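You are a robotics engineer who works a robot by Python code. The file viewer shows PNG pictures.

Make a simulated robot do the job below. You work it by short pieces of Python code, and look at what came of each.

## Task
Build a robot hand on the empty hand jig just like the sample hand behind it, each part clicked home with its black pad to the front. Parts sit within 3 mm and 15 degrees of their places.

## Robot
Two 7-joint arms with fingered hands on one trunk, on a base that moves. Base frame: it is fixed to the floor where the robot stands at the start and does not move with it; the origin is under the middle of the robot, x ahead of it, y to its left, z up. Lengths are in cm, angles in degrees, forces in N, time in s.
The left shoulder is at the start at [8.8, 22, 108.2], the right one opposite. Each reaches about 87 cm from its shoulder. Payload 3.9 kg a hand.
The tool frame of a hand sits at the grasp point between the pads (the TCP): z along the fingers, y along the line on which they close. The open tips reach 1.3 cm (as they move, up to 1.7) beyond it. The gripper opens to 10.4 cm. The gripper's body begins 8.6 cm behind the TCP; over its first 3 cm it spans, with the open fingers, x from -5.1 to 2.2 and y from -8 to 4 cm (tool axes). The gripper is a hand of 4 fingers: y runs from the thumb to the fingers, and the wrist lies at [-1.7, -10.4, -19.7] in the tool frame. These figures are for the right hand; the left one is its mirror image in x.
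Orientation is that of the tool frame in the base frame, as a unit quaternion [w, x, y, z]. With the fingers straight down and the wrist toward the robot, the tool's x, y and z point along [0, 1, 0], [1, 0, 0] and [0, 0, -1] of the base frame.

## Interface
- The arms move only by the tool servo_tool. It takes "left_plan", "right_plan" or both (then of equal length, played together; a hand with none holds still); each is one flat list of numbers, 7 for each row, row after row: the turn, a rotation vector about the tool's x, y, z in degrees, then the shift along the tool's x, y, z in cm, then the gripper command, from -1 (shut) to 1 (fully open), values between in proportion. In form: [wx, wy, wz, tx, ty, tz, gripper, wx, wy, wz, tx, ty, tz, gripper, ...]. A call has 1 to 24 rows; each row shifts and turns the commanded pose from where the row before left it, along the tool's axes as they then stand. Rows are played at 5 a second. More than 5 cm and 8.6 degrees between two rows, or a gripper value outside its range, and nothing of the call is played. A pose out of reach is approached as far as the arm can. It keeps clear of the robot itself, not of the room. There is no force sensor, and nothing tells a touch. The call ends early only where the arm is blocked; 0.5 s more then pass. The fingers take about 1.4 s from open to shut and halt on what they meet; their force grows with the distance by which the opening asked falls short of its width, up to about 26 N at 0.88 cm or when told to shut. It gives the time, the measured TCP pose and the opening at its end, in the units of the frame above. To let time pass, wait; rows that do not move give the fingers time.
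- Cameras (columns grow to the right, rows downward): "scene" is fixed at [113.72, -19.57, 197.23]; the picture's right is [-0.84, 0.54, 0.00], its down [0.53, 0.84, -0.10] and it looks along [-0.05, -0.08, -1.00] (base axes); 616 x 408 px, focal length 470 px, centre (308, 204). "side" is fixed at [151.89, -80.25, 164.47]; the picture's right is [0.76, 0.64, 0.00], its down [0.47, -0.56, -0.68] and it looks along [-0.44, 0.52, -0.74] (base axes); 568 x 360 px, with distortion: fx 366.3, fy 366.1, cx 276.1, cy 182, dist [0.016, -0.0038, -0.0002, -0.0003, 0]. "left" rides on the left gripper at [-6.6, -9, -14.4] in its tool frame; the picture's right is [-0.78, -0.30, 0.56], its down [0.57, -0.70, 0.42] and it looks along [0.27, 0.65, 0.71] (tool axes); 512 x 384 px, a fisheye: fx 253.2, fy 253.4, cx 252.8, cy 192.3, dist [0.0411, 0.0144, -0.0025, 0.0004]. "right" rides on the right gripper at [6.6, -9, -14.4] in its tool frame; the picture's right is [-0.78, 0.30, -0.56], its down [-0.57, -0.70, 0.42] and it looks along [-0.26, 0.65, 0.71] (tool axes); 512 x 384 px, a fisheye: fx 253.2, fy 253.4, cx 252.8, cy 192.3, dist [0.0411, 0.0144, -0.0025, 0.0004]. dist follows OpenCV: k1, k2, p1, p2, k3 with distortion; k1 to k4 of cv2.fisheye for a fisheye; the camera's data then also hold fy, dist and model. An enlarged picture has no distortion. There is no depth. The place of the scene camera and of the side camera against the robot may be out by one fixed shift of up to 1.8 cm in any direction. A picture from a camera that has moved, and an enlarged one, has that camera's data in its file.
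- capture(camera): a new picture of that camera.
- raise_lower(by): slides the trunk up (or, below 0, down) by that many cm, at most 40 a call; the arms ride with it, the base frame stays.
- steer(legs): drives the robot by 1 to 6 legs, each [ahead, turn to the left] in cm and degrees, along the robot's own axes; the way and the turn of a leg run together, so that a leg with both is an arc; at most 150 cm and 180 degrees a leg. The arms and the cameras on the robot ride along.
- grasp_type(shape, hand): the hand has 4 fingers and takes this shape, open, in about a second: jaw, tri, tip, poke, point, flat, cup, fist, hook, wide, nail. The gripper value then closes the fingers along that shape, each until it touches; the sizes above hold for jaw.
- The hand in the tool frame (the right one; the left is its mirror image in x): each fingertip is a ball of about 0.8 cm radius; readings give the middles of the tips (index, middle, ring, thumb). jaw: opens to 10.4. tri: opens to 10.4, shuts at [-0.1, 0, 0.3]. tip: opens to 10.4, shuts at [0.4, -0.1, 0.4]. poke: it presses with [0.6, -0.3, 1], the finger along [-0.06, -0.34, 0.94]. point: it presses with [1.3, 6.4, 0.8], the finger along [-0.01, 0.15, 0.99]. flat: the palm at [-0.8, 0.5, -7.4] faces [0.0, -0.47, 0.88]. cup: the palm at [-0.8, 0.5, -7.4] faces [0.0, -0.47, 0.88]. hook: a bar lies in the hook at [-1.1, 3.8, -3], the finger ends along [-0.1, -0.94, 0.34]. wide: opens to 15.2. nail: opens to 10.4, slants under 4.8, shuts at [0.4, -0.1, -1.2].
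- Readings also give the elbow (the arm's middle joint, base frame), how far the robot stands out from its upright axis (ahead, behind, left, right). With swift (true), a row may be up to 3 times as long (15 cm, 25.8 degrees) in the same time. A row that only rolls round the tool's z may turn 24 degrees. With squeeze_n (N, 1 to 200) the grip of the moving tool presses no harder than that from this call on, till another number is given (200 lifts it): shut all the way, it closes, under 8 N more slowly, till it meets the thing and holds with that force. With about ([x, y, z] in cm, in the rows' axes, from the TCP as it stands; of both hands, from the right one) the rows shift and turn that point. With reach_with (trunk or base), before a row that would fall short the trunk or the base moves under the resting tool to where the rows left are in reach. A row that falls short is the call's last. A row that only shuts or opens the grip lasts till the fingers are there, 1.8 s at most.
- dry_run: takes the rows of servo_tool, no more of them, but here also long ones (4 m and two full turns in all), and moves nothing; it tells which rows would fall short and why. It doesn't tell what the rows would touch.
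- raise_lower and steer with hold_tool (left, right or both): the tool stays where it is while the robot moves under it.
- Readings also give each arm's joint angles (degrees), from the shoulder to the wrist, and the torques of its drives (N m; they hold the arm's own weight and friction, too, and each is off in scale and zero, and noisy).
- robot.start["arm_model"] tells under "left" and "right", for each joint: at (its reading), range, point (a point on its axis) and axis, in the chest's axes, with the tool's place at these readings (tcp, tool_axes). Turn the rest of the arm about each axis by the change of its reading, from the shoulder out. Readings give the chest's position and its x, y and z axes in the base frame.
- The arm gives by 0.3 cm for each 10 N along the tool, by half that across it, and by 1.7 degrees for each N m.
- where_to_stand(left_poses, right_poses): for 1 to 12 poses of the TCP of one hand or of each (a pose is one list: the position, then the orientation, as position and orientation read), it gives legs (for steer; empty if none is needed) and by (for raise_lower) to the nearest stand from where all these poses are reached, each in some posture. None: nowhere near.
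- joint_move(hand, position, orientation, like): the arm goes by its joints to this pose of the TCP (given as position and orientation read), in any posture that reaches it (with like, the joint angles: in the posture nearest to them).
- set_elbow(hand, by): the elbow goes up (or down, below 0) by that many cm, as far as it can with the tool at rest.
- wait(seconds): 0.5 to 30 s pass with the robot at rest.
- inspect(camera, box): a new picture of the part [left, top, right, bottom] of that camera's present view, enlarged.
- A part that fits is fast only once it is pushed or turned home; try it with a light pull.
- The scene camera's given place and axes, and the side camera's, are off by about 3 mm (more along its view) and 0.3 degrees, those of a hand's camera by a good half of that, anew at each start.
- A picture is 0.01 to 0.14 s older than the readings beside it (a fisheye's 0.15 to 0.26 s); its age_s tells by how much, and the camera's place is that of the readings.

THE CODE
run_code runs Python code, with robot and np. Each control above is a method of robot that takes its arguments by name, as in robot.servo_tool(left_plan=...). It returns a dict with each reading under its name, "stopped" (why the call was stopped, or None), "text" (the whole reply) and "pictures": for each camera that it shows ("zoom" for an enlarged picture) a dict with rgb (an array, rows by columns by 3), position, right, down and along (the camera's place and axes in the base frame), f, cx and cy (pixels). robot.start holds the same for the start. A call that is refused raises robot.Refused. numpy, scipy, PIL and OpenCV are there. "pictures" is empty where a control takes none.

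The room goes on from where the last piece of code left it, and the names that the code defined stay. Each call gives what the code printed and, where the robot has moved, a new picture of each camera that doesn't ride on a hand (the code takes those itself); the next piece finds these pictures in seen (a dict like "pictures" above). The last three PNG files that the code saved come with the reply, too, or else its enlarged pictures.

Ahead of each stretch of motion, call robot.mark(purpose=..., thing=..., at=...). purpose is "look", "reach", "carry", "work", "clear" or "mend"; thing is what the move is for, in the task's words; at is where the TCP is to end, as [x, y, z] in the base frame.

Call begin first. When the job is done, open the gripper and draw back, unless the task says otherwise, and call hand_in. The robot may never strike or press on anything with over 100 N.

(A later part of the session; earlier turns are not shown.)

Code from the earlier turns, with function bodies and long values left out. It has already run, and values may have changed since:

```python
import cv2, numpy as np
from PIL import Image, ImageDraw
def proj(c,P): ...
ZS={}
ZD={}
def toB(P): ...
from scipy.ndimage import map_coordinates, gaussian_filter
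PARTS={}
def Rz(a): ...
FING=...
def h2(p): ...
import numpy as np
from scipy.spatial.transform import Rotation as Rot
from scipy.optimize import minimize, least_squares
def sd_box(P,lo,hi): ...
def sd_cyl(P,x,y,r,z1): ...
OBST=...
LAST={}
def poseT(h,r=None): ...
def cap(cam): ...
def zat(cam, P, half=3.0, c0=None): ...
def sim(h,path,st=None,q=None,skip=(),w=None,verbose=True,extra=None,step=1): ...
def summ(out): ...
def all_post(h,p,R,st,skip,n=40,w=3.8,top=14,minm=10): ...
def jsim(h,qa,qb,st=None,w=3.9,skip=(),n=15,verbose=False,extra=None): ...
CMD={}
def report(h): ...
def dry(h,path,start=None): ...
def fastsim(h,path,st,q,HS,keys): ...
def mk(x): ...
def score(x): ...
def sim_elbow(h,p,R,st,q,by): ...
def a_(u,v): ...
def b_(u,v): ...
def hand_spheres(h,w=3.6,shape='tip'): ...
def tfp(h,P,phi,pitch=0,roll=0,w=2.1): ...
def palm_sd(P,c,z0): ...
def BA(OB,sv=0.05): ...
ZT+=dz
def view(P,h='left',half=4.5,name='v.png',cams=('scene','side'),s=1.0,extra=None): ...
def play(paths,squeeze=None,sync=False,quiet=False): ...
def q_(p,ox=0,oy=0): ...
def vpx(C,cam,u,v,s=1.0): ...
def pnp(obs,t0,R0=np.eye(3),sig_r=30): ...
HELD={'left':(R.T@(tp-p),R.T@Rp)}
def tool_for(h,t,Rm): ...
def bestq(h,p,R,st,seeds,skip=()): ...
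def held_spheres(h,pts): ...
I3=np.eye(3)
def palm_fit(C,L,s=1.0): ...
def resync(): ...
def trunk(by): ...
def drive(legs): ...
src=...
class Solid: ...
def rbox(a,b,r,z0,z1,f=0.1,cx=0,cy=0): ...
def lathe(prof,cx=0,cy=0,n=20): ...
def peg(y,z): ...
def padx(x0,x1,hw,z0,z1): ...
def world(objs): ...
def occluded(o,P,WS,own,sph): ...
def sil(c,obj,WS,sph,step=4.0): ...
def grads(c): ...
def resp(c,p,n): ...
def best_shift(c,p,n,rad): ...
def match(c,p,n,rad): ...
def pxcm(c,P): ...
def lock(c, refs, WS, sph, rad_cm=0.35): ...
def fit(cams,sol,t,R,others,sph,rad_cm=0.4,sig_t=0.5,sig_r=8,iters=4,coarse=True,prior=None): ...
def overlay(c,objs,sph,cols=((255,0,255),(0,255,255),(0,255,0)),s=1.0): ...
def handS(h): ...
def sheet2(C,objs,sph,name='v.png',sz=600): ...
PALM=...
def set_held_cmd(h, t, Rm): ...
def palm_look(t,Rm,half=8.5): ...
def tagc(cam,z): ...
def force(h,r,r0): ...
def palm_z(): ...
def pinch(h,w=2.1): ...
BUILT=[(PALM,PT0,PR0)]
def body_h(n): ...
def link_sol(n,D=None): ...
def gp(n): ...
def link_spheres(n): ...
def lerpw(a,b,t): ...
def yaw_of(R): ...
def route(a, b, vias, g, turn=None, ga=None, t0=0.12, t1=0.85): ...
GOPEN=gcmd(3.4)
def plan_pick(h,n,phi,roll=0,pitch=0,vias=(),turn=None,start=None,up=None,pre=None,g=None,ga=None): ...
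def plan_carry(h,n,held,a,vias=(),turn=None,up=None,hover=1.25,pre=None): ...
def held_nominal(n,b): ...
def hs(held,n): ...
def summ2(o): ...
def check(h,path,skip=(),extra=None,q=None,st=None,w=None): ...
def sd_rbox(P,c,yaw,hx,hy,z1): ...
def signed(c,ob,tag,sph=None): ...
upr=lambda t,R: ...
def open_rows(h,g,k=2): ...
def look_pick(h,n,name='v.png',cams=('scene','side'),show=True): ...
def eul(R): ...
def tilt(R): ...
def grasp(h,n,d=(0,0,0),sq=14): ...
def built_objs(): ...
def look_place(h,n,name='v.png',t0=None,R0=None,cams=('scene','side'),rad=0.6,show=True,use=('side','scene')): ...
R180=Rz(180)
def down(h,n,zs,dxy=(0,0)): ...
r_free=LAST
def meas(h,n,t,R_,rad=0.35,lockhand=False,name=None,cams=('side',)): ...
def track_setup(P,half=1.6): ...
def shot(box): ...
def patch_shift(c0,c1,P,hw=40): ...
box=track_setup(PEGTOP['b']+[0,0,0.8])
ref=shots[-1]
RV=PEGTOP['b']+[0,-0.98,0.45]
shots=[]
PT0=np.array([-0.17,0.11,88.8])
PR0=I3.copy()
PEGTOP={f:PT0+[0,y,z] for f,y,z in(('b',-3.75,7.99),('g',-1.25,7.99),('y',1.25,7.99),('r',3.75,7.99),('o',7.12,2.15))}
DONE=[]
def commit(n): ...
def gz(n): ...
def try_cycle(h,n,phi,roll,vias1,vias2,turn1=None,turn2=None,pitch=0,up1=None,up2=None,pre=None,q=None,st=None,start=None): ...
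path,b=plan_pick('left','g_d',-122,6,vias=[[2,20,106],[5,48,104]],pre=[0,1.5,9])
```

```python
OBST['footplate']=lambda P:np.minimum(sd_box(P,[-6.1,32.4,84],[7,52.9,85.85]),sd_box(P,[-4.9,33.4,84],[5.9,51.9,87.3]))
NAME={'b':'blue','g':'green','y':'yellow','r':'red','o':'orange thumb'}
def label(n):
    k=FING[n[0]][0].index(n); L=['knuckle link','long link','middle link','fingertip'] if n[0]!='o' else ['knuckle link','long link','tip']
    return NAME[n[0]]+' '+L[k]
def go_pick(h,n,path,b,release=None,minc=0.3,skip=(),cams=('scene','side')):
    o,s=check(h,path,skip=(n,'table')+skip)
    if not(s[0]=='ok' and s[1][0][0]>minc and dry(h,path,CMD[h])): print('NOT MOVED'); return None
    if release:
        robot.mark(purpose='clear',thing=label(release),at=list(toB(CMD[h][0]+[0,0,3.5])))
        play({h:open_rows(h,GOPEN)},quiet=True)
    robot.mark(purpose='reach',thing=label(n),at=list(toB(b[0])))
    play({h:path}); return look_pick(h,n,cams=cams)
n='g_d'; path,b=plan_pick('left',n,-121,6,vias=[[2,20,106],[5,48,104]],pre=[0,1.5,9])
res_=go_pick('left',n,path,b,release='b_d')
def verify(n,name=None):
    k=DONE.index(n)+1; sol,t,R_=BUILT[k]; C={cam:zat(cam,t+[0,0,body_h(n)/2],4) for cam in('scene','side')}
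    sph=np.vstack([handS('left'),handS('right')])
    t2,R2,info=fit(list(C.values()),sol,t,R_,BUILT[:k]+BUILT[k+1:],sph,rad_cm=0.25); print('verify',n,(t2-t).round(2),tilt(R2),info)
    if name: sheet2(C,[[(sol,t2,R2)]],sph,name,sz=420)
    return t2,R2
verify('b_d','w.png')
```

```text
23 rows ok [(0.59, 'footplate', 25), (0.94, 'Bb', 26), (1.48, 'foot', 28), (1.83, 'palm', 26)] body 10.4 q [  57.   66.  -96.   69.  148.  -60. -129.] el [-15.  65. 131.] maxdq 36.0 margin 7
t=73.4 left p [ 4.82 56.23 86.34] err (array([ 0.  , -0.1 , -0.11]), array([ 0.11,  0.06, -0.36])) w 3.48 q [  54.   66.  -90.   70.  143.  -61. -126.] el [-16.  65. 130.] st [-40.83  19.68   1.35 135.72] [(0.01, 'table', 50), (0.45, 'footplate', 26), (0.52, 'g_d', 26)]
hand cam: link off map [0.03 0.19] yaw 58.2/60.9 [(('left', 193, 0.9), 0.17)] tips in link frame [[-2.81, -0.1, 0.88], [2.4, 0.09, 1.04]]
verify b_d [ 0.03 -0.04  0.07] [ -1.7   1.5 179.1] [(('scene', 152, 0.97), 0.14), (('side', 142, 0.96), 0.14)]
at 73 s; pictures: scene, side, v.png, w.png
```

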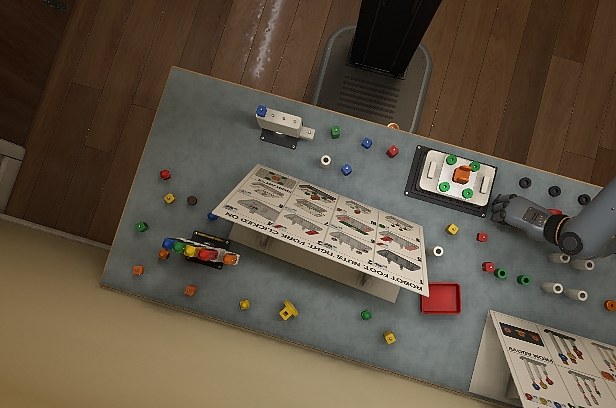

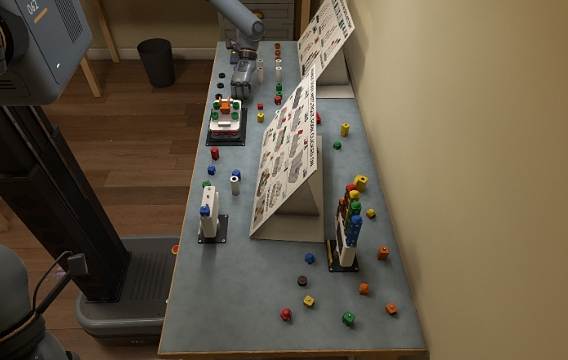

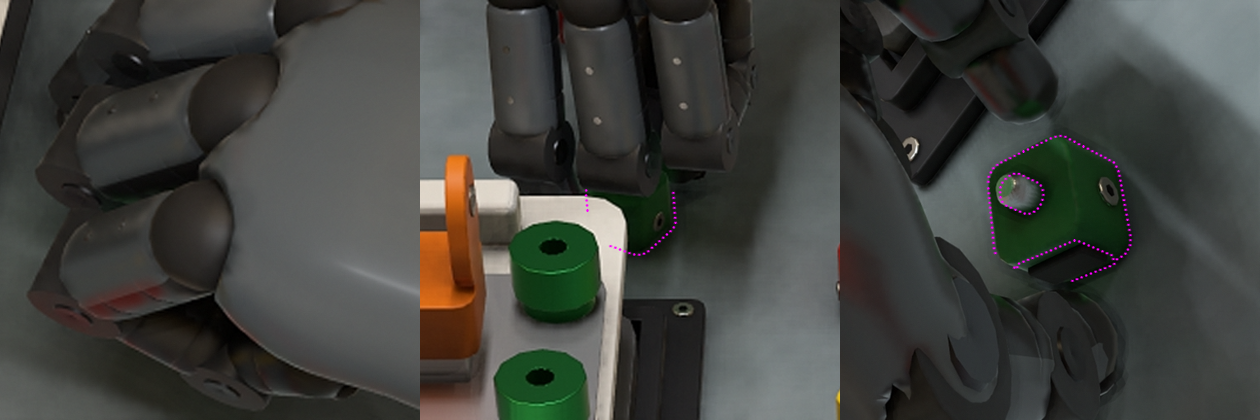

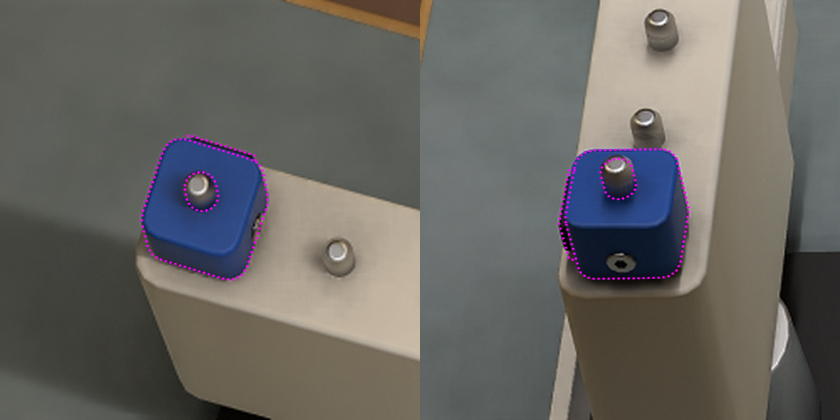

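```python
def centre_corr(h,n,t,R_,wcam=0.6):
    P=PARTS[n]; pt,Rt=poseT(h); T=(np.array(LAST[h+'_fingertips'])[[0,3]]@Rt.T+pt)
    mid,K=pinch(h); m=pt+Rt@mid; want=gp(n)+wcam*np.r_[t[:2]-P['xy'],0]; d=want-m; d[2]=np.clip(d[2],-0.15,0.1)*0.7
    return np.where(np.abs(d)>0.06,d,0)
def held_est(h,n):
    # the link lines up with the pinch; keep its measured place and its turn about the pinch line
    tl,Rl=HELD[h]; mid,K=pinch(h); ax=Rl[:,0]*np.sign(Rl[:,0]@K[:,1]); v=np.cross(ax,K[:,1]); dR=Rot.from_rotvec(0.8*v).as_matrix()
    return (mid+dR@(tl-mid),dR@Rl)
def go_carry(h,n,res_,sq=14,minc=0.2,skip=(),**kw):
    grasp(h,n,centre_corr(h,n,*res_),sq); HELD[h]=held_est(h,n)
    return carry(h,n,minc,skip,**kw)
def carry(h,n,minc=0.2,skip=(),**kw):
    p2,b2=plan_carry(h,n,HELD[h],CMD[h],**kw)
    o2,s2=check(h,p2,skip=('table',)+skip,extra=hs(HELD[h],n),w=2.1)
    if not(s2[0]=='ok' and s2[1][0][0]>minc and dry(h,p2,CMD[h])): print('NOT MOVED'); return None
    robot.mark(purpose='carry',thing=label(n),at=list(toB(b2[0])))
    r=play({h:p2}); print('tips',r[h+'_fingertips'][0],r[h+'_fingertips'][3]); return hover_fit(h,n)
def hover_fit(h,n,name='v.png',cams=('side',),t0=None,R0=None,rad=0.6):
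    pt,Rt=poseT(h); t=pt+Rt@HELD[h][0] if t0 is None else t0; R_=Rt@HELD[h][1] if R0 is None else R0; sph=handS(h); sol=link_sol(n)
    C={cam:zat(cam,t+[0,0,body_h(n)/2-0.6],4.2) for cam in cams+(h,)}
    t,R_,info=fit(list(C.values()),sol,t,R_,BUILT,sph,rad_cm=rad)
    T=np.array(LAST[h+'_fingertips'])[[0,3]]@Rt.T+pt
    print('link - seat',(t-PEGTOP[n[0]]).round(2),'tilt x,y / yaw',tilt(R_),info,'tips in link',((T-t)@R_).round(2).tolist())
    sheet2(C,[[(sol,t,R_)],BUILT],sph,name,sz=480); return t,R_
hv=go_carry('left',n,res_,vias=[[4,48,104],[2,20,106]],up=[0,1.5,9])
```

```text
closed w 1.54 tips [[-0.82, 1.38, 0.37], [0.22, -1.72, 0.19]] link [ 4.81 57.03 85.29] [ 1.5 -5.7 50.6] [(('left', 108, 0.97), 0.09)] tips in link frame [[-1.86, -0.03, 0.88], [1.41, 0.1, 0.78]]
   22 rows ok [(0.49, 'palm', 71), (0.52, 'Bb', 71), (1.9, 'foot', 29), (1.92, 'footplate', 26)] body 8.7 q [  61.  -13.  -89.   76.   23. -107.  110.] el [-12.  29. 121.] maxdq 44.0 margin 4
t=80.6 left p [ 0.08 -0.85 99.13] err (array([-0.06,  0.04, -0.08]), array([-0.1 ,  0.04,  0.07])) w 1.54 q [  70.  -12.  -94.   77.   35. -104.  117.] el [-10.  29. 124.] st [-41.04  19.72   1.35 135.95] [(0.65, 'Bb', 50), (0.99, 'palm', 50), (7.92, 'jig', 50)]
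tips [-0.82, 1.38, 0.37] [-0.02, -1.81, 0.32]
link - seat [ 0.05 -0.19  1.01] tilt x,y / yaw [  4.9   0.5 181.8] [(('side', 88, 0.67), 0.17), (('left', 119, 0.92), 0.12)] tips in link [[-1.67, -0.03, 1.09], [1.6, -0.13, 0.74]]
at 81 s; pictures: scene, side, v.png
```

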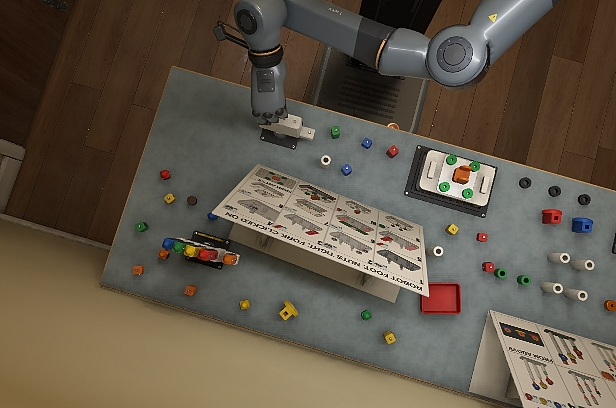

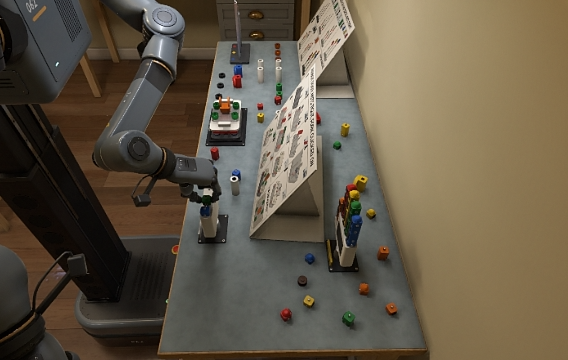

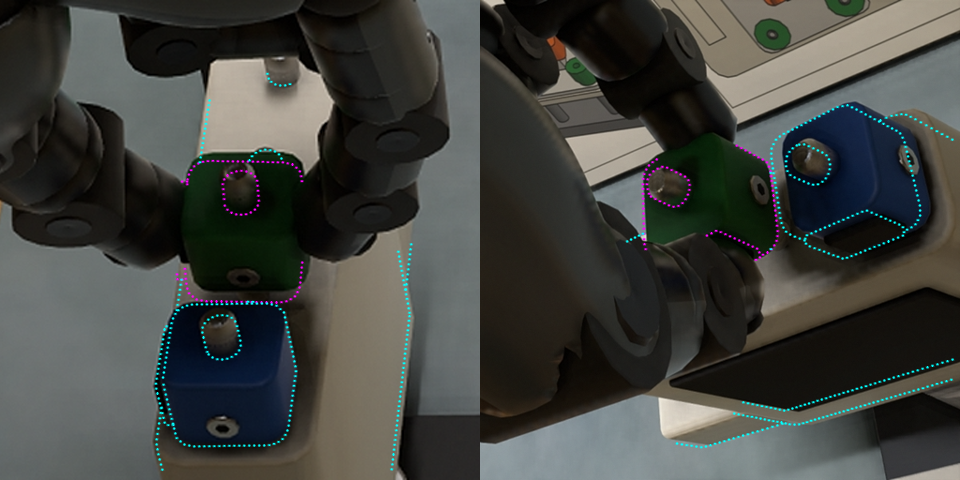

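```python
src2='''
def colmap(c,col):
    k='cm'+col
    if k not in c:
        I=gaussian_filter(c['rgb'].astype(np.float32),(0.8,0.8,0)); R,G,B=I[...,0],I[...,1],I[...,2]; s=I.max(2)+10
        v={'g':G-np.maximum(R,B),'b':B-np.maximum(R,G*0.9),'r':R-1.6*np.maximum(G,B),'y':np.minimum(R,G*1.25)-1.5*B,'o':np.minimum(R-1.25*G,2*(G-B))*1.5}[col]/s
        v=gaussian_filter(np.clip(v,-0.02,0.42),0.6)*110; gy,gx=np.gradient(v); c[k]=(gx.astype(np.float32),gy.astype(np.float32))
    return c[k]
def resp(c,p,n,tg=None):
    gx,gy=grads(c); sh=p.shape[:-1]; x=p[...,0].astype(np.float32).reshape(sh[0],-1); y=p[...,1].astype(np.float32).reshape(sh[0],-1)
    a=cv2.remap(gx,x,y,cv2.INTER_LINEAR); b=cv2.remap(gy,x,y,cv2.INTER_LINEAR); nx=n[:,0][:,None,None]; ny=n[:,1][:,None,None]
    along=np.linalg.norm(a*nx+b*ny,axis=-1); across=np.linalg.norm(-a*ny+b*nx,axis=-1); out=np.maximum(along-0.7*across,0)
    if tg is not None:
        for t in set(tg):
            if ':' not in t: continue
            col=t[-1]; k=tg==t; gx,gy=colmap(c,col); sg=1 if t[:3] in('peg','pad') else -1
            v=sg*(cv2.remap(gx,x[k],y[k],cv2.INTER_LINEAR)*n[k,0:1]+cv2.remap(gy,x[k],y[k],cv2.INTER_LINEAR)*n[k,1:2])
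            out[k]=np.sqrt(np.maximum(v-0.4,0)*(out[k]+0.5))
    return out.reshape(sh)
def best_shift(c,p,n,rad,tg=None):
    g=np.arange(-rad,rad+1,1.0); sh=np.stack(np.meshgrid(g,g),-1).reshape(-1,2)
    r=resp(c,p[:,None,:]+sh[None],n,tg); sc=(r/(r+4)).mean(0); k=(sc-0.03*(sh**2).sum(1)/rad**2).argmax(); return sh[k],sc[k]
def match(c,p,n,rad,tg=None):
    g=np.arange(-rad,rad+.01,0.25); r=resp(c,p[:,None,:]+g[None,:,None]*n[:,None,:],n,tg)
    k=(r*np.exp(-0.5*(g/rad)**2)).argmax(1); rk=r[np.arange(len(p)),k]; ok=(k>0)&(k<len(g)-1)&(rk>1.2)
    return p+g[k][:,None]*n,np.where(ok,np.sqrt(rk/(rk+5)),0)
'''
exec(src2)
s_=src[src.index('def fit('):src.index('def overlay(')].replace("best_shift(c,p,n,int(rad_cm*k)+2)","best_shift(c,p,n,int(rad_cm*k)+2,tg_)").replace("[min(it,3)])); data","[min(it,3)]),tg_); data")
exec(s_)
DIM=dict(a=0.96,r=0.33,pad=0.14,phw=0.64,pm=0.25,f=0.1,dh=0.0,ph=0.6,pr=0.29,pt=0.18,pc=0.13,dome=0.85)
def link_sol(n,D=None):
    D=D or DIM; p=PARTS[n]; a=D['a']; col=':'+n[0]
    h=p['top']-ZT-(D['dome'] if p['tip'] else 0.6)+(0 if p['tip'] else D['dh'])
    S=[Solid(rbox(a,a,D['r'],0,h,D['f']),tag='body'+col),padx(a-.02,a+D['pad'],D['phw'],D['pm'],h-D['pm'])]; S[1].tag='pad'+col
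    if p['tip']: d=D['dome']; S.append(Solid(lathe([(.88,h),(.8,h+.39*d),(.6,h+.75*d),(.33,h+d)]),tag='dome'+col))
    else: S.append(Solid(lathe([(D['pr'],h),(D['pr'],h+D['ph']-D['pc']),(D['pt'],h+D['ph'])]),tag='peg'+col))
    return S
BUILT[1]=(link_sol('b_d'),)+BUILT[1][1:]
sph=handS('left'); pt,Rt=poseT('left'); t=pt+Rt@HELD['left'][0]; R_=Rt@HELD['left'][1]
cg=zat('left',t+[0,-1.2,0.3],4.5)
tg1,Rg1,i1=fit([cg],link_sol('g_d'),t,R_,BUILT,sph,rad_cm=0.5); tb1,Rb1,i2=fit([cg],link_sol('b_d'),BUILT[1][1],R180,[BUILT[0],(link_sol('g_d'),tg1,Rg1)],sph,rad_cm=0.4)
print(tg1-PEGTOP['g'],tilt(Rg1),i1,tb1-BUILT[1][1],tilt(Rb1),i2)
Image.fromarray(overlay(cg,[[(link_sol('g_d'),tg1,Rg1)],[(link_sol('b_d'),tb1,Rb1)]],sph,s=2.2)[200:950]).save('v.png')
```

```text
[ 0.13 -0.08  0.88] [  4.7   0.  180.8] [(('left', 109, 0.89), 0.13)] [ 0.02 -0.19 -0.12] [  2.7   3.9 176.3] [(('left', 174, 0.86), 0.18)]
at 81 s; pictures: v.png
```

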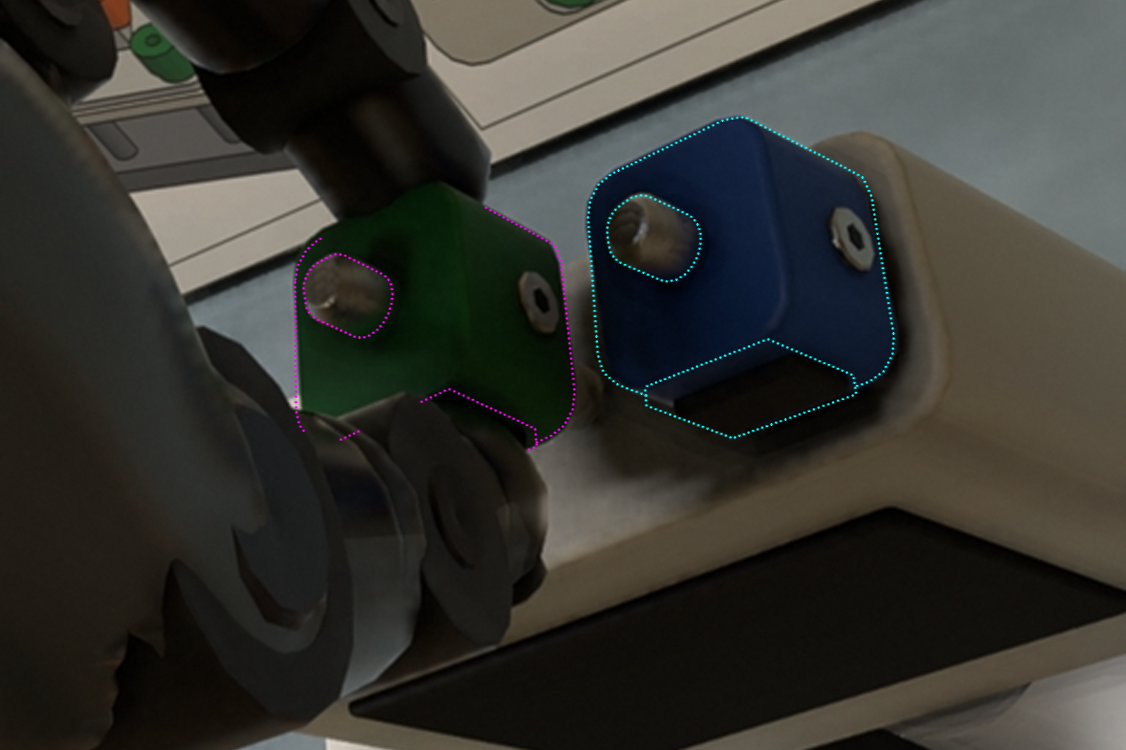

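```python
def lock(c,refs,WS,sph,seat,rad_cm=0.35,near=4.5):
    tot=np.zeros(2)
    for it in range(4):
        P=[];N=[];TG=[]
        for ob in refs:
            m,n,tg_=sil(c,ob,WS,sph); W_=m@ob[2].T+ob[1]; k=(np.linalg.norm(W_-seat,axis=1)<near)
            if ob[0] is PALM: k&=(tg_!='')|(m[:,2]>7.5)|(np.abs(m[:,1])>5.2)
            P.append(W_[k]); N.append(n[k]); TG.append(tg_[k])
        P=np.vstack(P);N=np.vstack(N);TG=np.concatenate(TG)
        if len(P)<25: return None
        p=proj(c,P); k=pxcm(c,P.mean(0))
        if it==0: d,sc=best_shift(c,p,N,int(rad_cm*k)+2,TG)
        else:
            q,w=match(c,p,N,4,TG); d=least_squares(lambda d:np.r_[w*((p+d-q)*N).sum(1),d*0.2],[0,0],loss='soft_l1',f_scale=0.7).x
        c['cx']+=d[0]; c['cy']+=d[1]; tot+=d
    ev=np.linalg.eigvalsh((N*w[:,None]).T@(N*w[:,None]))
    return (tot/k).round(2).tolist(),round(float(sc),2),len(P),ev.round().tolist()
def hover_fit(h,n,name='v.png',cams=('side',),t0=None,R0=None,rad=0.6,near=4.5):
    pt,Rt=poseT(h); t=pt+Rt@HELD[h][0] if t0 is None else t0; R_=Rt@HELD[h][1] if R0 is None else R0; sph=handS(h); sol=link_sol(n)
    C={cam:zat(cam,t+[0,0,body_h(n)/2-0.9],4.4) for cam in cams+(h,)}
    print('lock',lock(C[h],BUILT,world(BUILT+[(sol,t,R_)]),sph,PEGTOP[n[0]],near=near))
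    t,R_,info=fit(list(C.values()),sol,t,R_,BUILT,sph,rad_cm=rad)
    T=np.array(LAST[h+'_fingertips'])[[0,3]]@Rt.T+pt
    print('link - seat',(t-PEGTOP[n[0]]).round(2),'by readings',(pt+Rt@HELD[h][0]-PEGTOP[n[0]]).round(2),'tilt x,y / yaw',tilt(R_),info,'tips in link',((T-t)@R_).round(2).tolist())
    sheet2(C,[[(sol,t,R_)],BUILT],sph,name,sz=480); return t,R_
# sizes from the fixed cameras on the built link
cams=[zat('scene',BUILT[1][1]+[0,0,.8],3),zat('side',BUILT[1][1]+[0,0,.8],3)]
hv=hover_fit('left',n)
```

```text
lock ([0.18, -0.09], 0.42, 216, [52.0, 59.0])
link - seat [0.12 0.09 0.99] by readings [-0.06  0.04  1.17] tilt x,y / yaw [  1.7  -1.2 181.6] [(('side', 86, 0.94), 0.18), (('left', 94, 0.91), 0.18)] tips in link [[-1.65, 0.21, 1.02], [1.64, 0.13, 0.84]]
at 81 s; pictures: v.png
```

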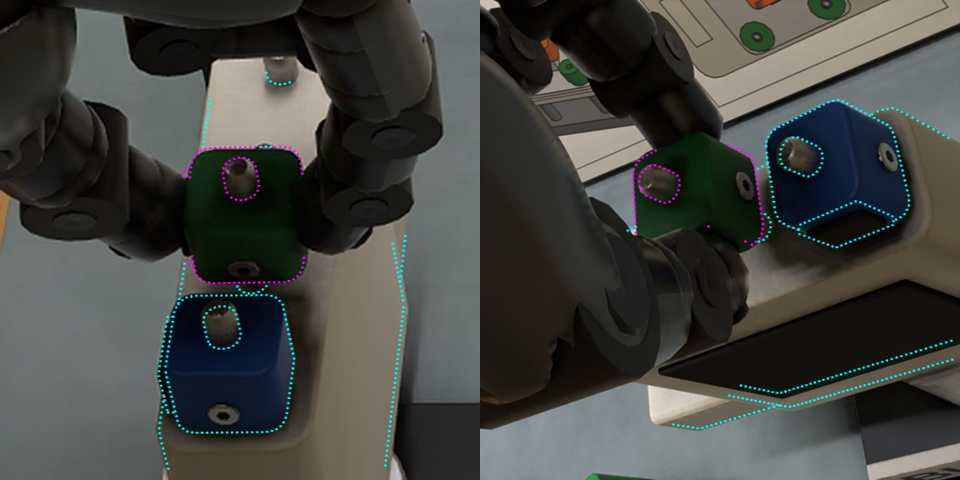

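```python
def insert(h,n,hv,F=12,dxy=(0,0),pull=True):
    global r_free
    f=n[0]; set_held_cmd(h,*hv); r_free=LAST; z0=(hv[0]-PEGTOP[f])[2]
    robot.mark(purpose='work',thing=label(n),at=list(toB(tool_for(h,PEGTOP[f],R180)[0])))
    zs=[z for z in (1.3,1.0,0.8,0.6,0.4,0.2) if z<z0-0.05]
    r=down(h,n,zs,dxy); fz=force(h,r,r_free); print('on peg: force',fz,'lag',(poseT(h)[0]-CMD[h][0]).round(2))
    if fz[2]<-4.5: print('RESISTS'); return False
    return press(h,n,F,dxy,pull)
def press(h,n,F=12,dxy=(0,0),pull=True):
    f=n[0]; zp=-F/17.0
    r=down(h,n,list(np.linspace(0.0,zp,max(3,int(-zp/0.3)+2))),dxy); fz=force(h,r,r_free); lag=poseT(h)[0]-CMD[h][0]; print('pressed: force',fz,'lag',lag.round(2),'tips',r[h+'_fingertips'][0],r[h+'_fingertips'][3])
    sol=link_sol(n); sph=handS(h); cs=zat('side',PEGTOP[f]+[0,0,body_h(n)/2],3.2)
    fixy=lambda a,b:np.r_[(a[1]-PEGTOP[f][1])/0.005,b[1,2]/0.01]
    t,R_,info=fit([cs],sol,PEGTOP[f]+[0,0,0.1],R180,BUILT,sph,rad_cm=0.45,prior=fixy); print('   side: link - seat',(t-PEGTOP[f]).round(2),tilt(R_),info)
    if (t-PEGTOP[f])[2]>0.25:
        sheet2({'side':cs},[[(sol,t,R_)],BUILT],sph,'w.png',sz=480); print('NOT DOWN'); return False
    if not pull: return True
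    zn=zp+(0.5*(-fz[2]/17.0)+0.5*(lag[2]+0.1)); 
    r=down(h,n,[(zp+zn)/2,zn,zn+0.24],dxy); fz2=force(h,r,r_free)
    cs2=zat('side',PEGTOP[f]+[0,0,body_h(n)/2],3.2); t2,R2,info=fit([cs2],sol,t,R_,BUILT,handS(h),rad_cm=0.3,prior=fixy)
    print('pulled at %.2f: force'%(zn+.24),fz2,'lag',(poseT(h)[0]-CMD[h][0]).round(2),'link moved',(t2-t).round(2),tilt(R2))
    sheet2({'a':cs,'b':cs2},[[(sol,t,R_)]],sph,'w.png',sz=360)
    ok=abs((t2-t)[2])<0.06 and fz2[2]>1.5
    print('CLICKED' if ok else 'UNSURE'); return ok
ok=insert('left',n,hv)
```

```text
on peg: force [ 2.2  0.4 -0.8] lag [0.04 0.01 0.15]
pressed: force [  2.6  -0.5 -10.1] lag [-0.11  0.02  0.41] tips [-0.82, 1.38, 0.37] [0.15, -1.78, 0.26]
   side: link - seat [-0.04 -0.   -0.11] [  0.5   5.1 178.7] [(('side', 70, 0.91), 0.1)]
pulled at 0.09: force [ 2.  -0.1  4.6] lag [-0.01  0.11 -0.37] link moved [0.03 0.   0.01] [ -0.5   5.1 178.2]
CLICKED
at 84 s; pictures: scene, side, w.png
```

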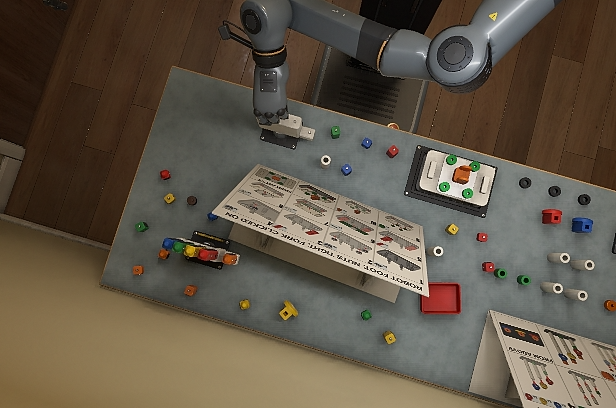

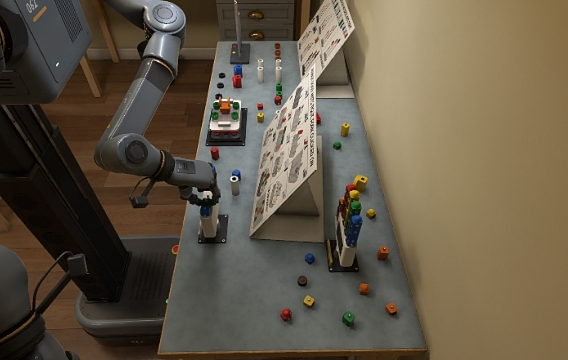

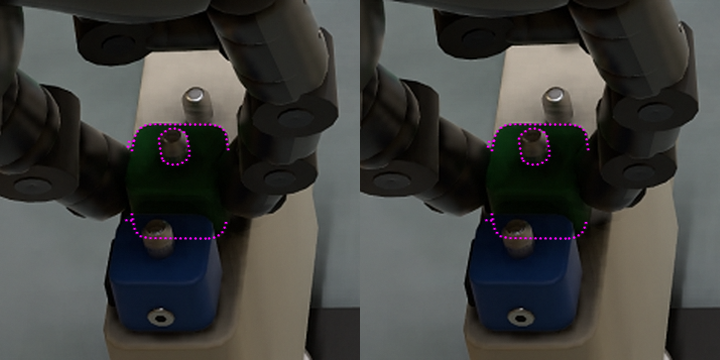

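```python
commit('g_d')
def dims_fit(items,keys,D0):
    # items: (name, cams, t, R); least squares on the sizes with matched edge points, places free in x,y
    D=dict(D0)
    for it in range(3):
        rows=[];rhs=[]; N=len(items)
        for i,(n,cams,t,R_) in enumerate(items):
            sol=link_sol(n,D); sols=[link_sol(n,{**D,k:D[k]+0.01}) for k in keys]
            for c in cams:
                for j,s in enumerate(sol):
                    m,nn,tg_=sil(c,([s],t,R_),world([(sol,t,R_)]),None) if True else None
                    if len(m)<5: continue
                    idx=np.linalg.norm(m[:,None]-s.V[None],axis=2).argmin(1)
                    p=proj(c,m@R_.T+t); q,w=match(c,p,nn,4,tg_); k_=pxcm(c,t)
                    J=np.zeros((len(m),len(keys)+1+2*N))
                    for a,s2 in enumerate(sols): J[:,a]=((proj(c,(m+(s2[j].V-s.V)[idx])@R_.T+t)-p)*nn).sum(1)/0.01
                    bot=(m[:,2]<0.15)*(j==0); J[:,len(keys)]=((proj(c,m@R_.T+t+np.outer(bot,[0,0,.01]))-p)*nn).sum(1)/0.01
                    for a in range(2): J[:,len(keys)+1+2*i+a]=((proj(c,m@R_.T+t+0.01*np.eye(3)[a])-p)*nn).sum(1)/0.01
                    rows.append(J*w[:,None]); rhs.append(((q-p)*nn).sum(1)*w)
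        A=np.vstack(rows); b=np.concatenate(rhs); x=least_squares(lambda x:np.r_[A@x-b,x*5],np.zeros(A.shape[1]),loss='soft_l1',f_scale=.5).x
        for a,k in enumerate(keys): D[k]+=x[a]
        items=[(n,c,t+np.r_[x[len(keys)+1+2*i:len(keys)+3+2*i],0],R_) for i,(n,c,t,R_) in enumerate(items)]
        print({k:round(D[k],3) for k in keys},'bottom up by %.3f'%x[len(keys)])
    return D
its=lambda ns:[(n,[tagc('scene',ZS[n]),tagc('side',ZD[n])],np.r_[PARTS[n]['xy'],ZT],Rz(PARTS[n]['yaw'])) for n in ns]
D1=dims_fit(its(['y_a','g_a','o_a','o_c','y_c','g_c','b_b','r_b','r_c']),['a','dh','ph','pr','pad','phw','pm','r'],DIM)
D2=dims_fit(its(['r_a','o_b','y_b','g_b']),['dome'],D1)
n='r_c'
for roll,phi in ((0,-84),(10,-86),(16,-88)):
    try_cycle('left',n,phi,roll,[[3,20,106],[10,46,104]],[[9,46,104],[3,20,106]],pre=[0,0.5,8],up2=[0,0.5,8])
```

```text
{'a': np.float64(0.979), 'dh': np.float64(0.007), 'ph': np.float64(0.693), 'pr': np.float64(0.253), 'pad': np.float64(0.153), 'phw': np.float64(0.566), 'pm': np.float64(0.361), 'r': np.float64(0.416)} bottom up by 0.023
{'a': np.float64(0.981), 'dh': np.float64(0.009), 'ph': np.float64(0.698), 'pr': np.float64(0.247), 'pad': np.float64(0.155), 'phw': np.float64(0.567), 'pm': np.float64(0.376), 'r': np.float64(0.425)} bottom up by 0.019
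{'a': np.float64(0.984), 'dh': np.float64(0.004), 'ph': np.float64(0.703), 'pr': np.float64(0.245), 'pad': np.float64(0.15), 'phw': np.float64(0.563), 'pm': np.float64(0.369), 'r': np.float64(0.433)} bottom up by 0.022
{'dome': np.float64(0.694)} bottom up by -0.001
{'dome': np.float64(0.636)} bottom up by -0.001
{'dome': np.float64(0.623)} bottom up by -0.002
r_c phi -84 roll 0
   21 rows ok [(0.54, 'Bg', 50), (1.08, 'Bb', 50), (1.55, 'palm', 50), (1.67, 'y_d', 20)] body 8.7 q [ 54.  63. -88.  70. 144. -41. -92.] el [-15.  64. 130.] maxdq 69.0 margin 8
   20 rows ok [(0.49, 'palm', 71), (2.26, 'y_d', 22), (2.77, 'r_d', 40), (2.93, 'Bg', 71)] body 9.0 q [ 68.   7. -96. 101.  30. -98. 125.] el [ -7.  38. 125.] maxdq 50.0 margin 8
r_c phi -86 roll 10
   21 rows ok [(0.54, 'Bg', 50), (1.08, 'Bb', 50), (1.55, 'palm', 50), (1.64, 'y_d', 20)] body 8.7 q [  67.   64. -130.   77.   32.   32.   24.] el [-14.  64. 133.] maxdq 13.0 margin 8
   20 rows ok [(0.49, 'palm', 71), (2.24, 'y_d', 22), (2.93, 'Bg', 71), (3.48, 'footplate', 71)] body 8.7 q [  68.    1.  -95.   94.   32. -105.  117.] el [ -8.  35. 124.] maxdq 17.0 margin 7
r_c phi -88 roll 16
   21 rows ok [(0.54, 'Bg', 50), (1.08, 'Bb', 50), (1.55, 'palm', 50), (1.72, 'y_d', 20)] body 8.7 q [  52.   69. -108.   77.   14.   29.   26.] el [-18.  66. 130.] maxdq 13.0 margin 8
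   20 rows ok [(0.49, 'palm', 71), (2.27, 'y_d', 22), (2.93, 'Bg', 71), (3.47, 'foot', 59)] body 8.6 q [  70.   -3.  -96.   90.   34. -107.  112.] el [ -8.  33. 125.] maxdq 14.0 margin 7
at 84 s; pictures: none, as the robot has not moved
```

```python
DIM.update(a=0.98,r=0.42,pad=0.15,phw=0.565,pm=0.36,ph=0.70,pr=0.26,pt=0.17,dome=0.63)
def body_h(n): p=PARTS[n]; return p['h'] if not p['tip'] else p['top']-ZT-DIM['dome']
def peg(y,z): return Solid(lathe([(.26,z),(.26,z+.57),(.17,z+.7)],0,y),tag='peg')
PALM[3:]=[peg(y,7.99) for y in(-3.75,-1.25,1.25,3.75)]+[peg(7.12,2.15)]
for i,n_ in enumerate(DONE): BUILT[i+1]=(link_sol(n_),)+BUILT[i+1][1:]
plan_carry.__defaults__=((),None,None,1.4,None)
print({k:round(body_h(k),2) for k in PARTS})
def gz(n):
    h=body_h(n); return 0.92 if h<2.05 else max(1.15,h-1.45)
n='r_c'; path,b=plan_pick('left',n,-86,12,vias=[[3,20,106],[10,46,104]],pre=[0,0.5,8])
res_=go_pick('left',n,path,b,release='g_d'); verify('g_d'); verify('b_d')
```

```text
{'r_a': np.float64(1.72), 'y_a': np.float64(1.57), 'g_a': np.float64(2.7), 'b_a': np.float64(1.55), 'o_a': np.float64(1.54), 'o_b': np.float64(1.96), 'o_c': np.float64(3.64), 'y_b': np.float64(1.75), 'g_b': np.float64(1.6), 'y_c': np.float64(4.24), 'g_c': np.float64(3.98), 'b_b': np.float64(2.21), 'b_c': np.float64(3.31), 'r_b': np.float64(3.8), 'y_d': np.float64(2.89), 'r_c': np.float64(1.56), 'b_d': np.float64(1.58), 'r_d': np.float64(2.55), 'g_d': np.float64(1.58)}
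   21 rows ok [(0.54, 'Bg', 50), (1.08, 'Bb', 50), (1.55, 'palm', 50), (1.64, 'y_d', 20)] body 8.7 q [  62.   66. -122.   77.   26.   30.   25.] el [-16.  65. 132.] maxdq 13.0 margin 8
t=89.9 left p [11.81 52.95 86.49] err (array([0.06, 0.08, 0.01]), array([-0.17,  0.22,  0.19])) w 3.23 q [  56.   68. -113.   75.   14.   31.   32.] el [-17.  66. 131.] st [-40.99  19.65   1.35 135.91] [(-0.06, 'table', 50), (0.35, 'r_c', 50), (1.59, 'y_d', 20)]
hand cam: link off map [-0.04  0.35] yaw 96.6/96.4 [(('left', 190, 0.83), 0.14)] tips in link frame [[-2.83, -0.04, 0.92], [2.21, -0.06, 0.75]]
verify g_d [ 0.02 -0.03 -0.04] [ -1.1   2.1 177. ] [(('scene', 143, 0.86), 0.14), (('side', 113, 0.85), 0.12)]
verify b_d [ 0.02 -0.04  0.1 ] [ -1.4   1.6 178.7] [(('scene', 147, 0.82), 0.18), (('side', 137, 0.91), 0.11)]
at 90 s; pictures: scene, side, v.png
```

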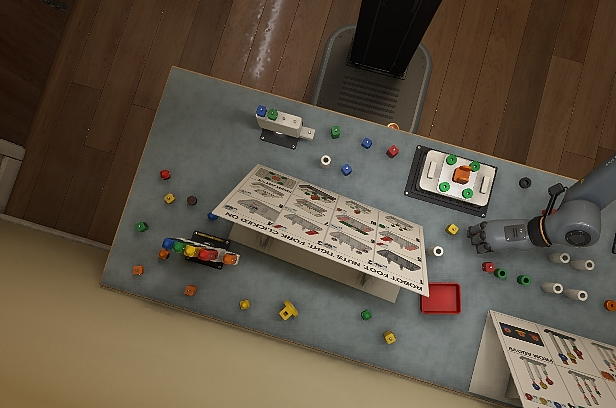

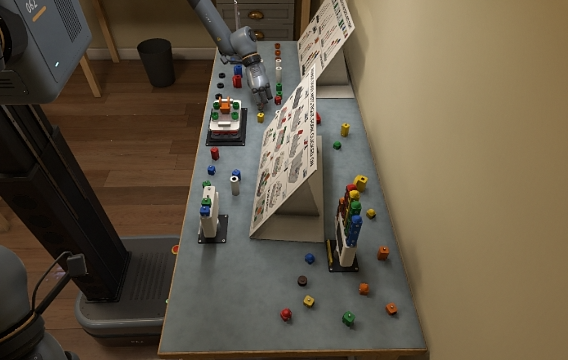

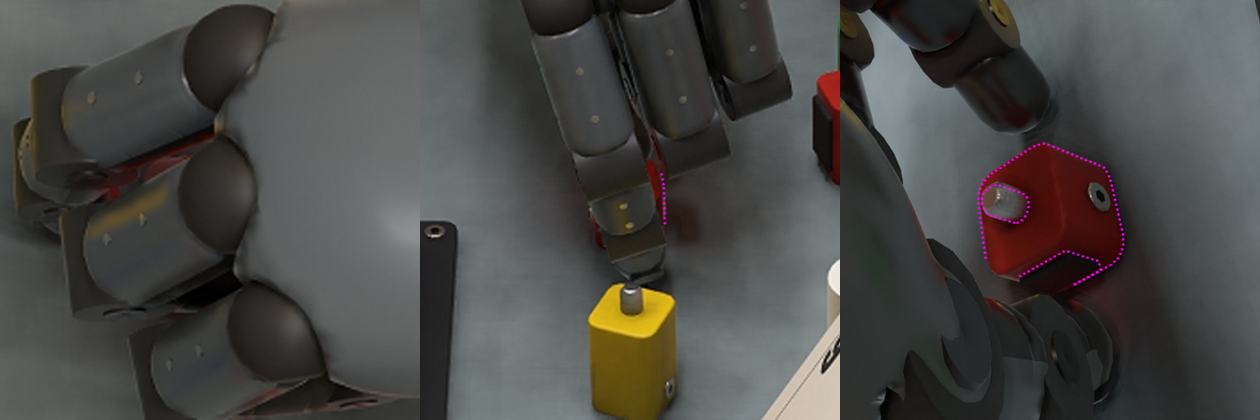

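```python
hv=go_carry('left',n,res_,vias=[[9,46,104],[3,22,106]],up=[0,0.5,8])
```

```text
closed w 2.13 tips [[-0.77, 1.41, 0.28], [0.06, -1.67, 0.2]] link [11.54 53.01 85.19] [ 0.2 -2.3 92. ] [(('left', 111, 0.77), 0.09)] tips in link frame [[-1.58, 0.04, 0.95], [1.61, 0.04, 0.82]]
   20 rows ok [(0.64, 'palm', 71), (2.37, 'y_d', 22), (2.96, 'Bg', 71), (3.45, 'footplate', 71)] body 8.8 q [  78.   -1.  -99.   92.   43. -103.  124.] el [ -7.  33. 128.] maxdq 14.0 margin 7
t=95.7 left p [-0.06  4.25 99.58] err (array([0.09, 0.11, 0.19]), array([-0.03, -0.14,  0.06])) w 1.91 q [  78.   -1. -100.   92.   44. -102.  124.] el [ -6.  33. 128.] st [-40.93  19.78   1.35 136.19] [(1.32, 'palm', 50), (3.23, 'Bg', 49), (5.42, 'Bb', 47)]
tips [-0.86, 1.46, 0.36] [0.02, -1.72, 0.19]
lock ([0.17, -0.29], 0.39, 160, [31.0, 37.0])
link - seat [0.13 0.25 1.19] by readings [0.09 0.11 1.59] tilt x,y / yaw [  1.  -2. 179.] [(('side', 81, 0.96), 0.24), (('left', 107, 0.69), 0.18)] tips in link [[-1.6, 0.22, 1.25], [1.7, 0.17, 1.25]]
at 96 s; pictures: scene, side, v.png
```

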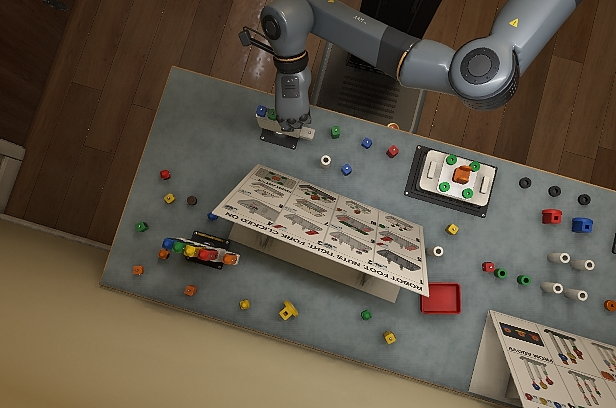

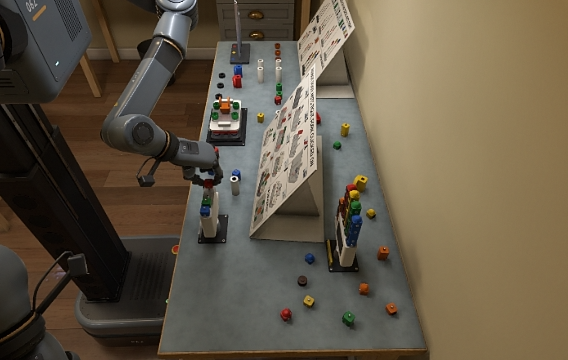

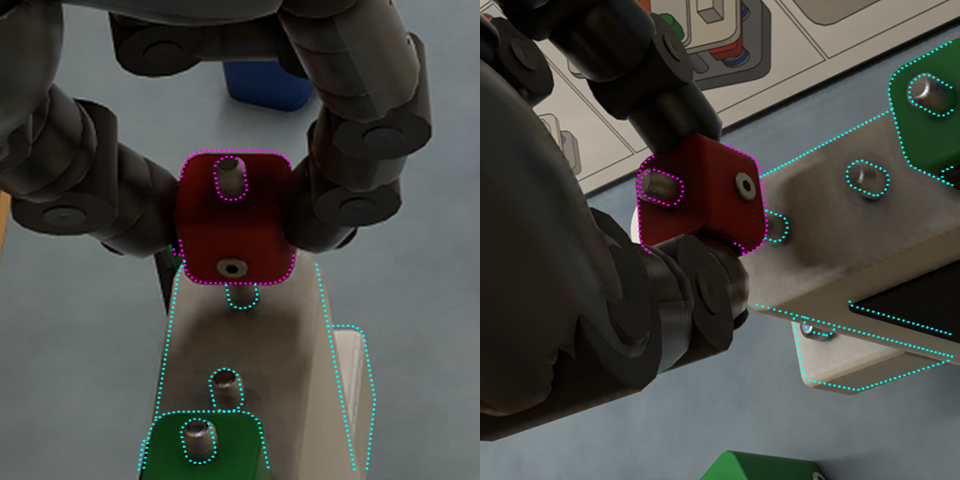

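```python
ok=insert('left',n,hv,dxy=(-0.02,0))
```

```text
on peg: force [-0.9  0.2 -5.1] lag [-0.05 -0.07  0.23]
RESISTS
at 97 s; pictures: scene, side
```

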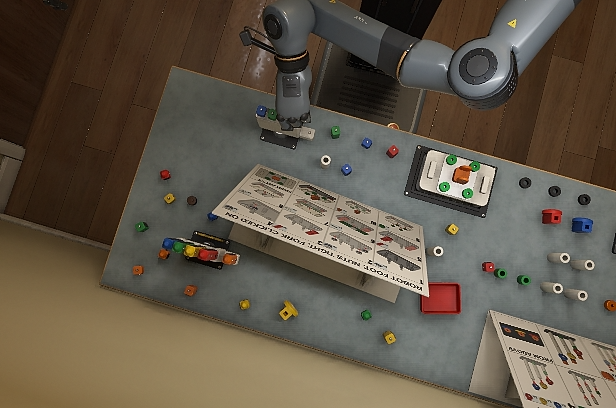

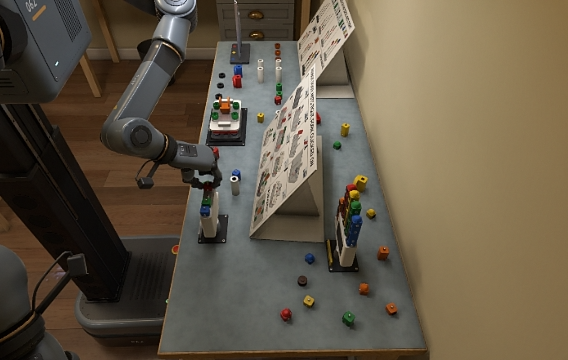

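```python
hv2=hover_fit('left',n,t0=PEGTOP['r']+[0,0,0.4],R0=R180); print(LAST['left_fingertips'])
```

```text
lock ([0.15, -0.06], 0.51, 185, [35.0, 67.0])
link - seat [-0.02 -0.38  0.75] by readings [-0.07 -0.07  0.43] tilt x,y / yaw [ -0.9   0.6 179.6] [(('side', 79, 0.99), 0.2), (('left', 108, 0.58), 0.1)] tips in link [[-1.47, 0.03, 0.71], [1.66, 0.01, 0.71]]
[[-0.86, 1.46, 0.36], [1.09, -0.21, -5.7], [3.05, -0.44, -6.54], [-0.05, -1.56, 0.25]]
at 97 s; pictures: v.png
```

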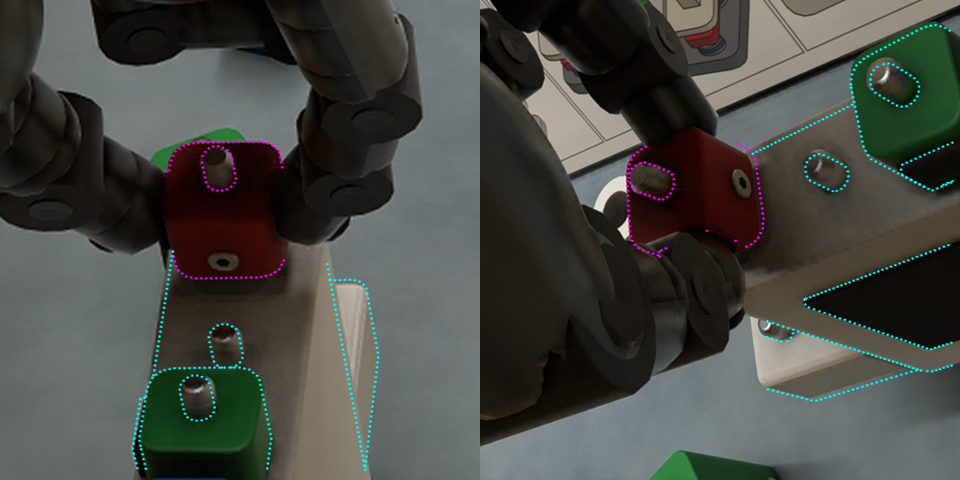

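```python
def bright(im,g=0.6): return (255*(im/255.)**g).astype(np.uint8)
P=PEGTOP['r']+[0,0,0.8]; cL=zat('left',P,2.6); cS=zat('side',P,2.6); cC=zat('scene',P,4); cr=cap('right'); print(proj(cr,P))
def sq(c,sz=640):
    im=c['rgb']; H,W=im.shape[:2]; return cv2.resize(bright(im[:,(W-H)//2:(W-H)//2+H]),(sz,sz),interpolation=cv2.INTER_CUBIC)
Image.fromarray(np.hstack([sq(cS),sq(cL),sq(cC)])).save('v.png')
```

```text
[[641.26  78.38]]
at 97 s; pictures: v.png
```

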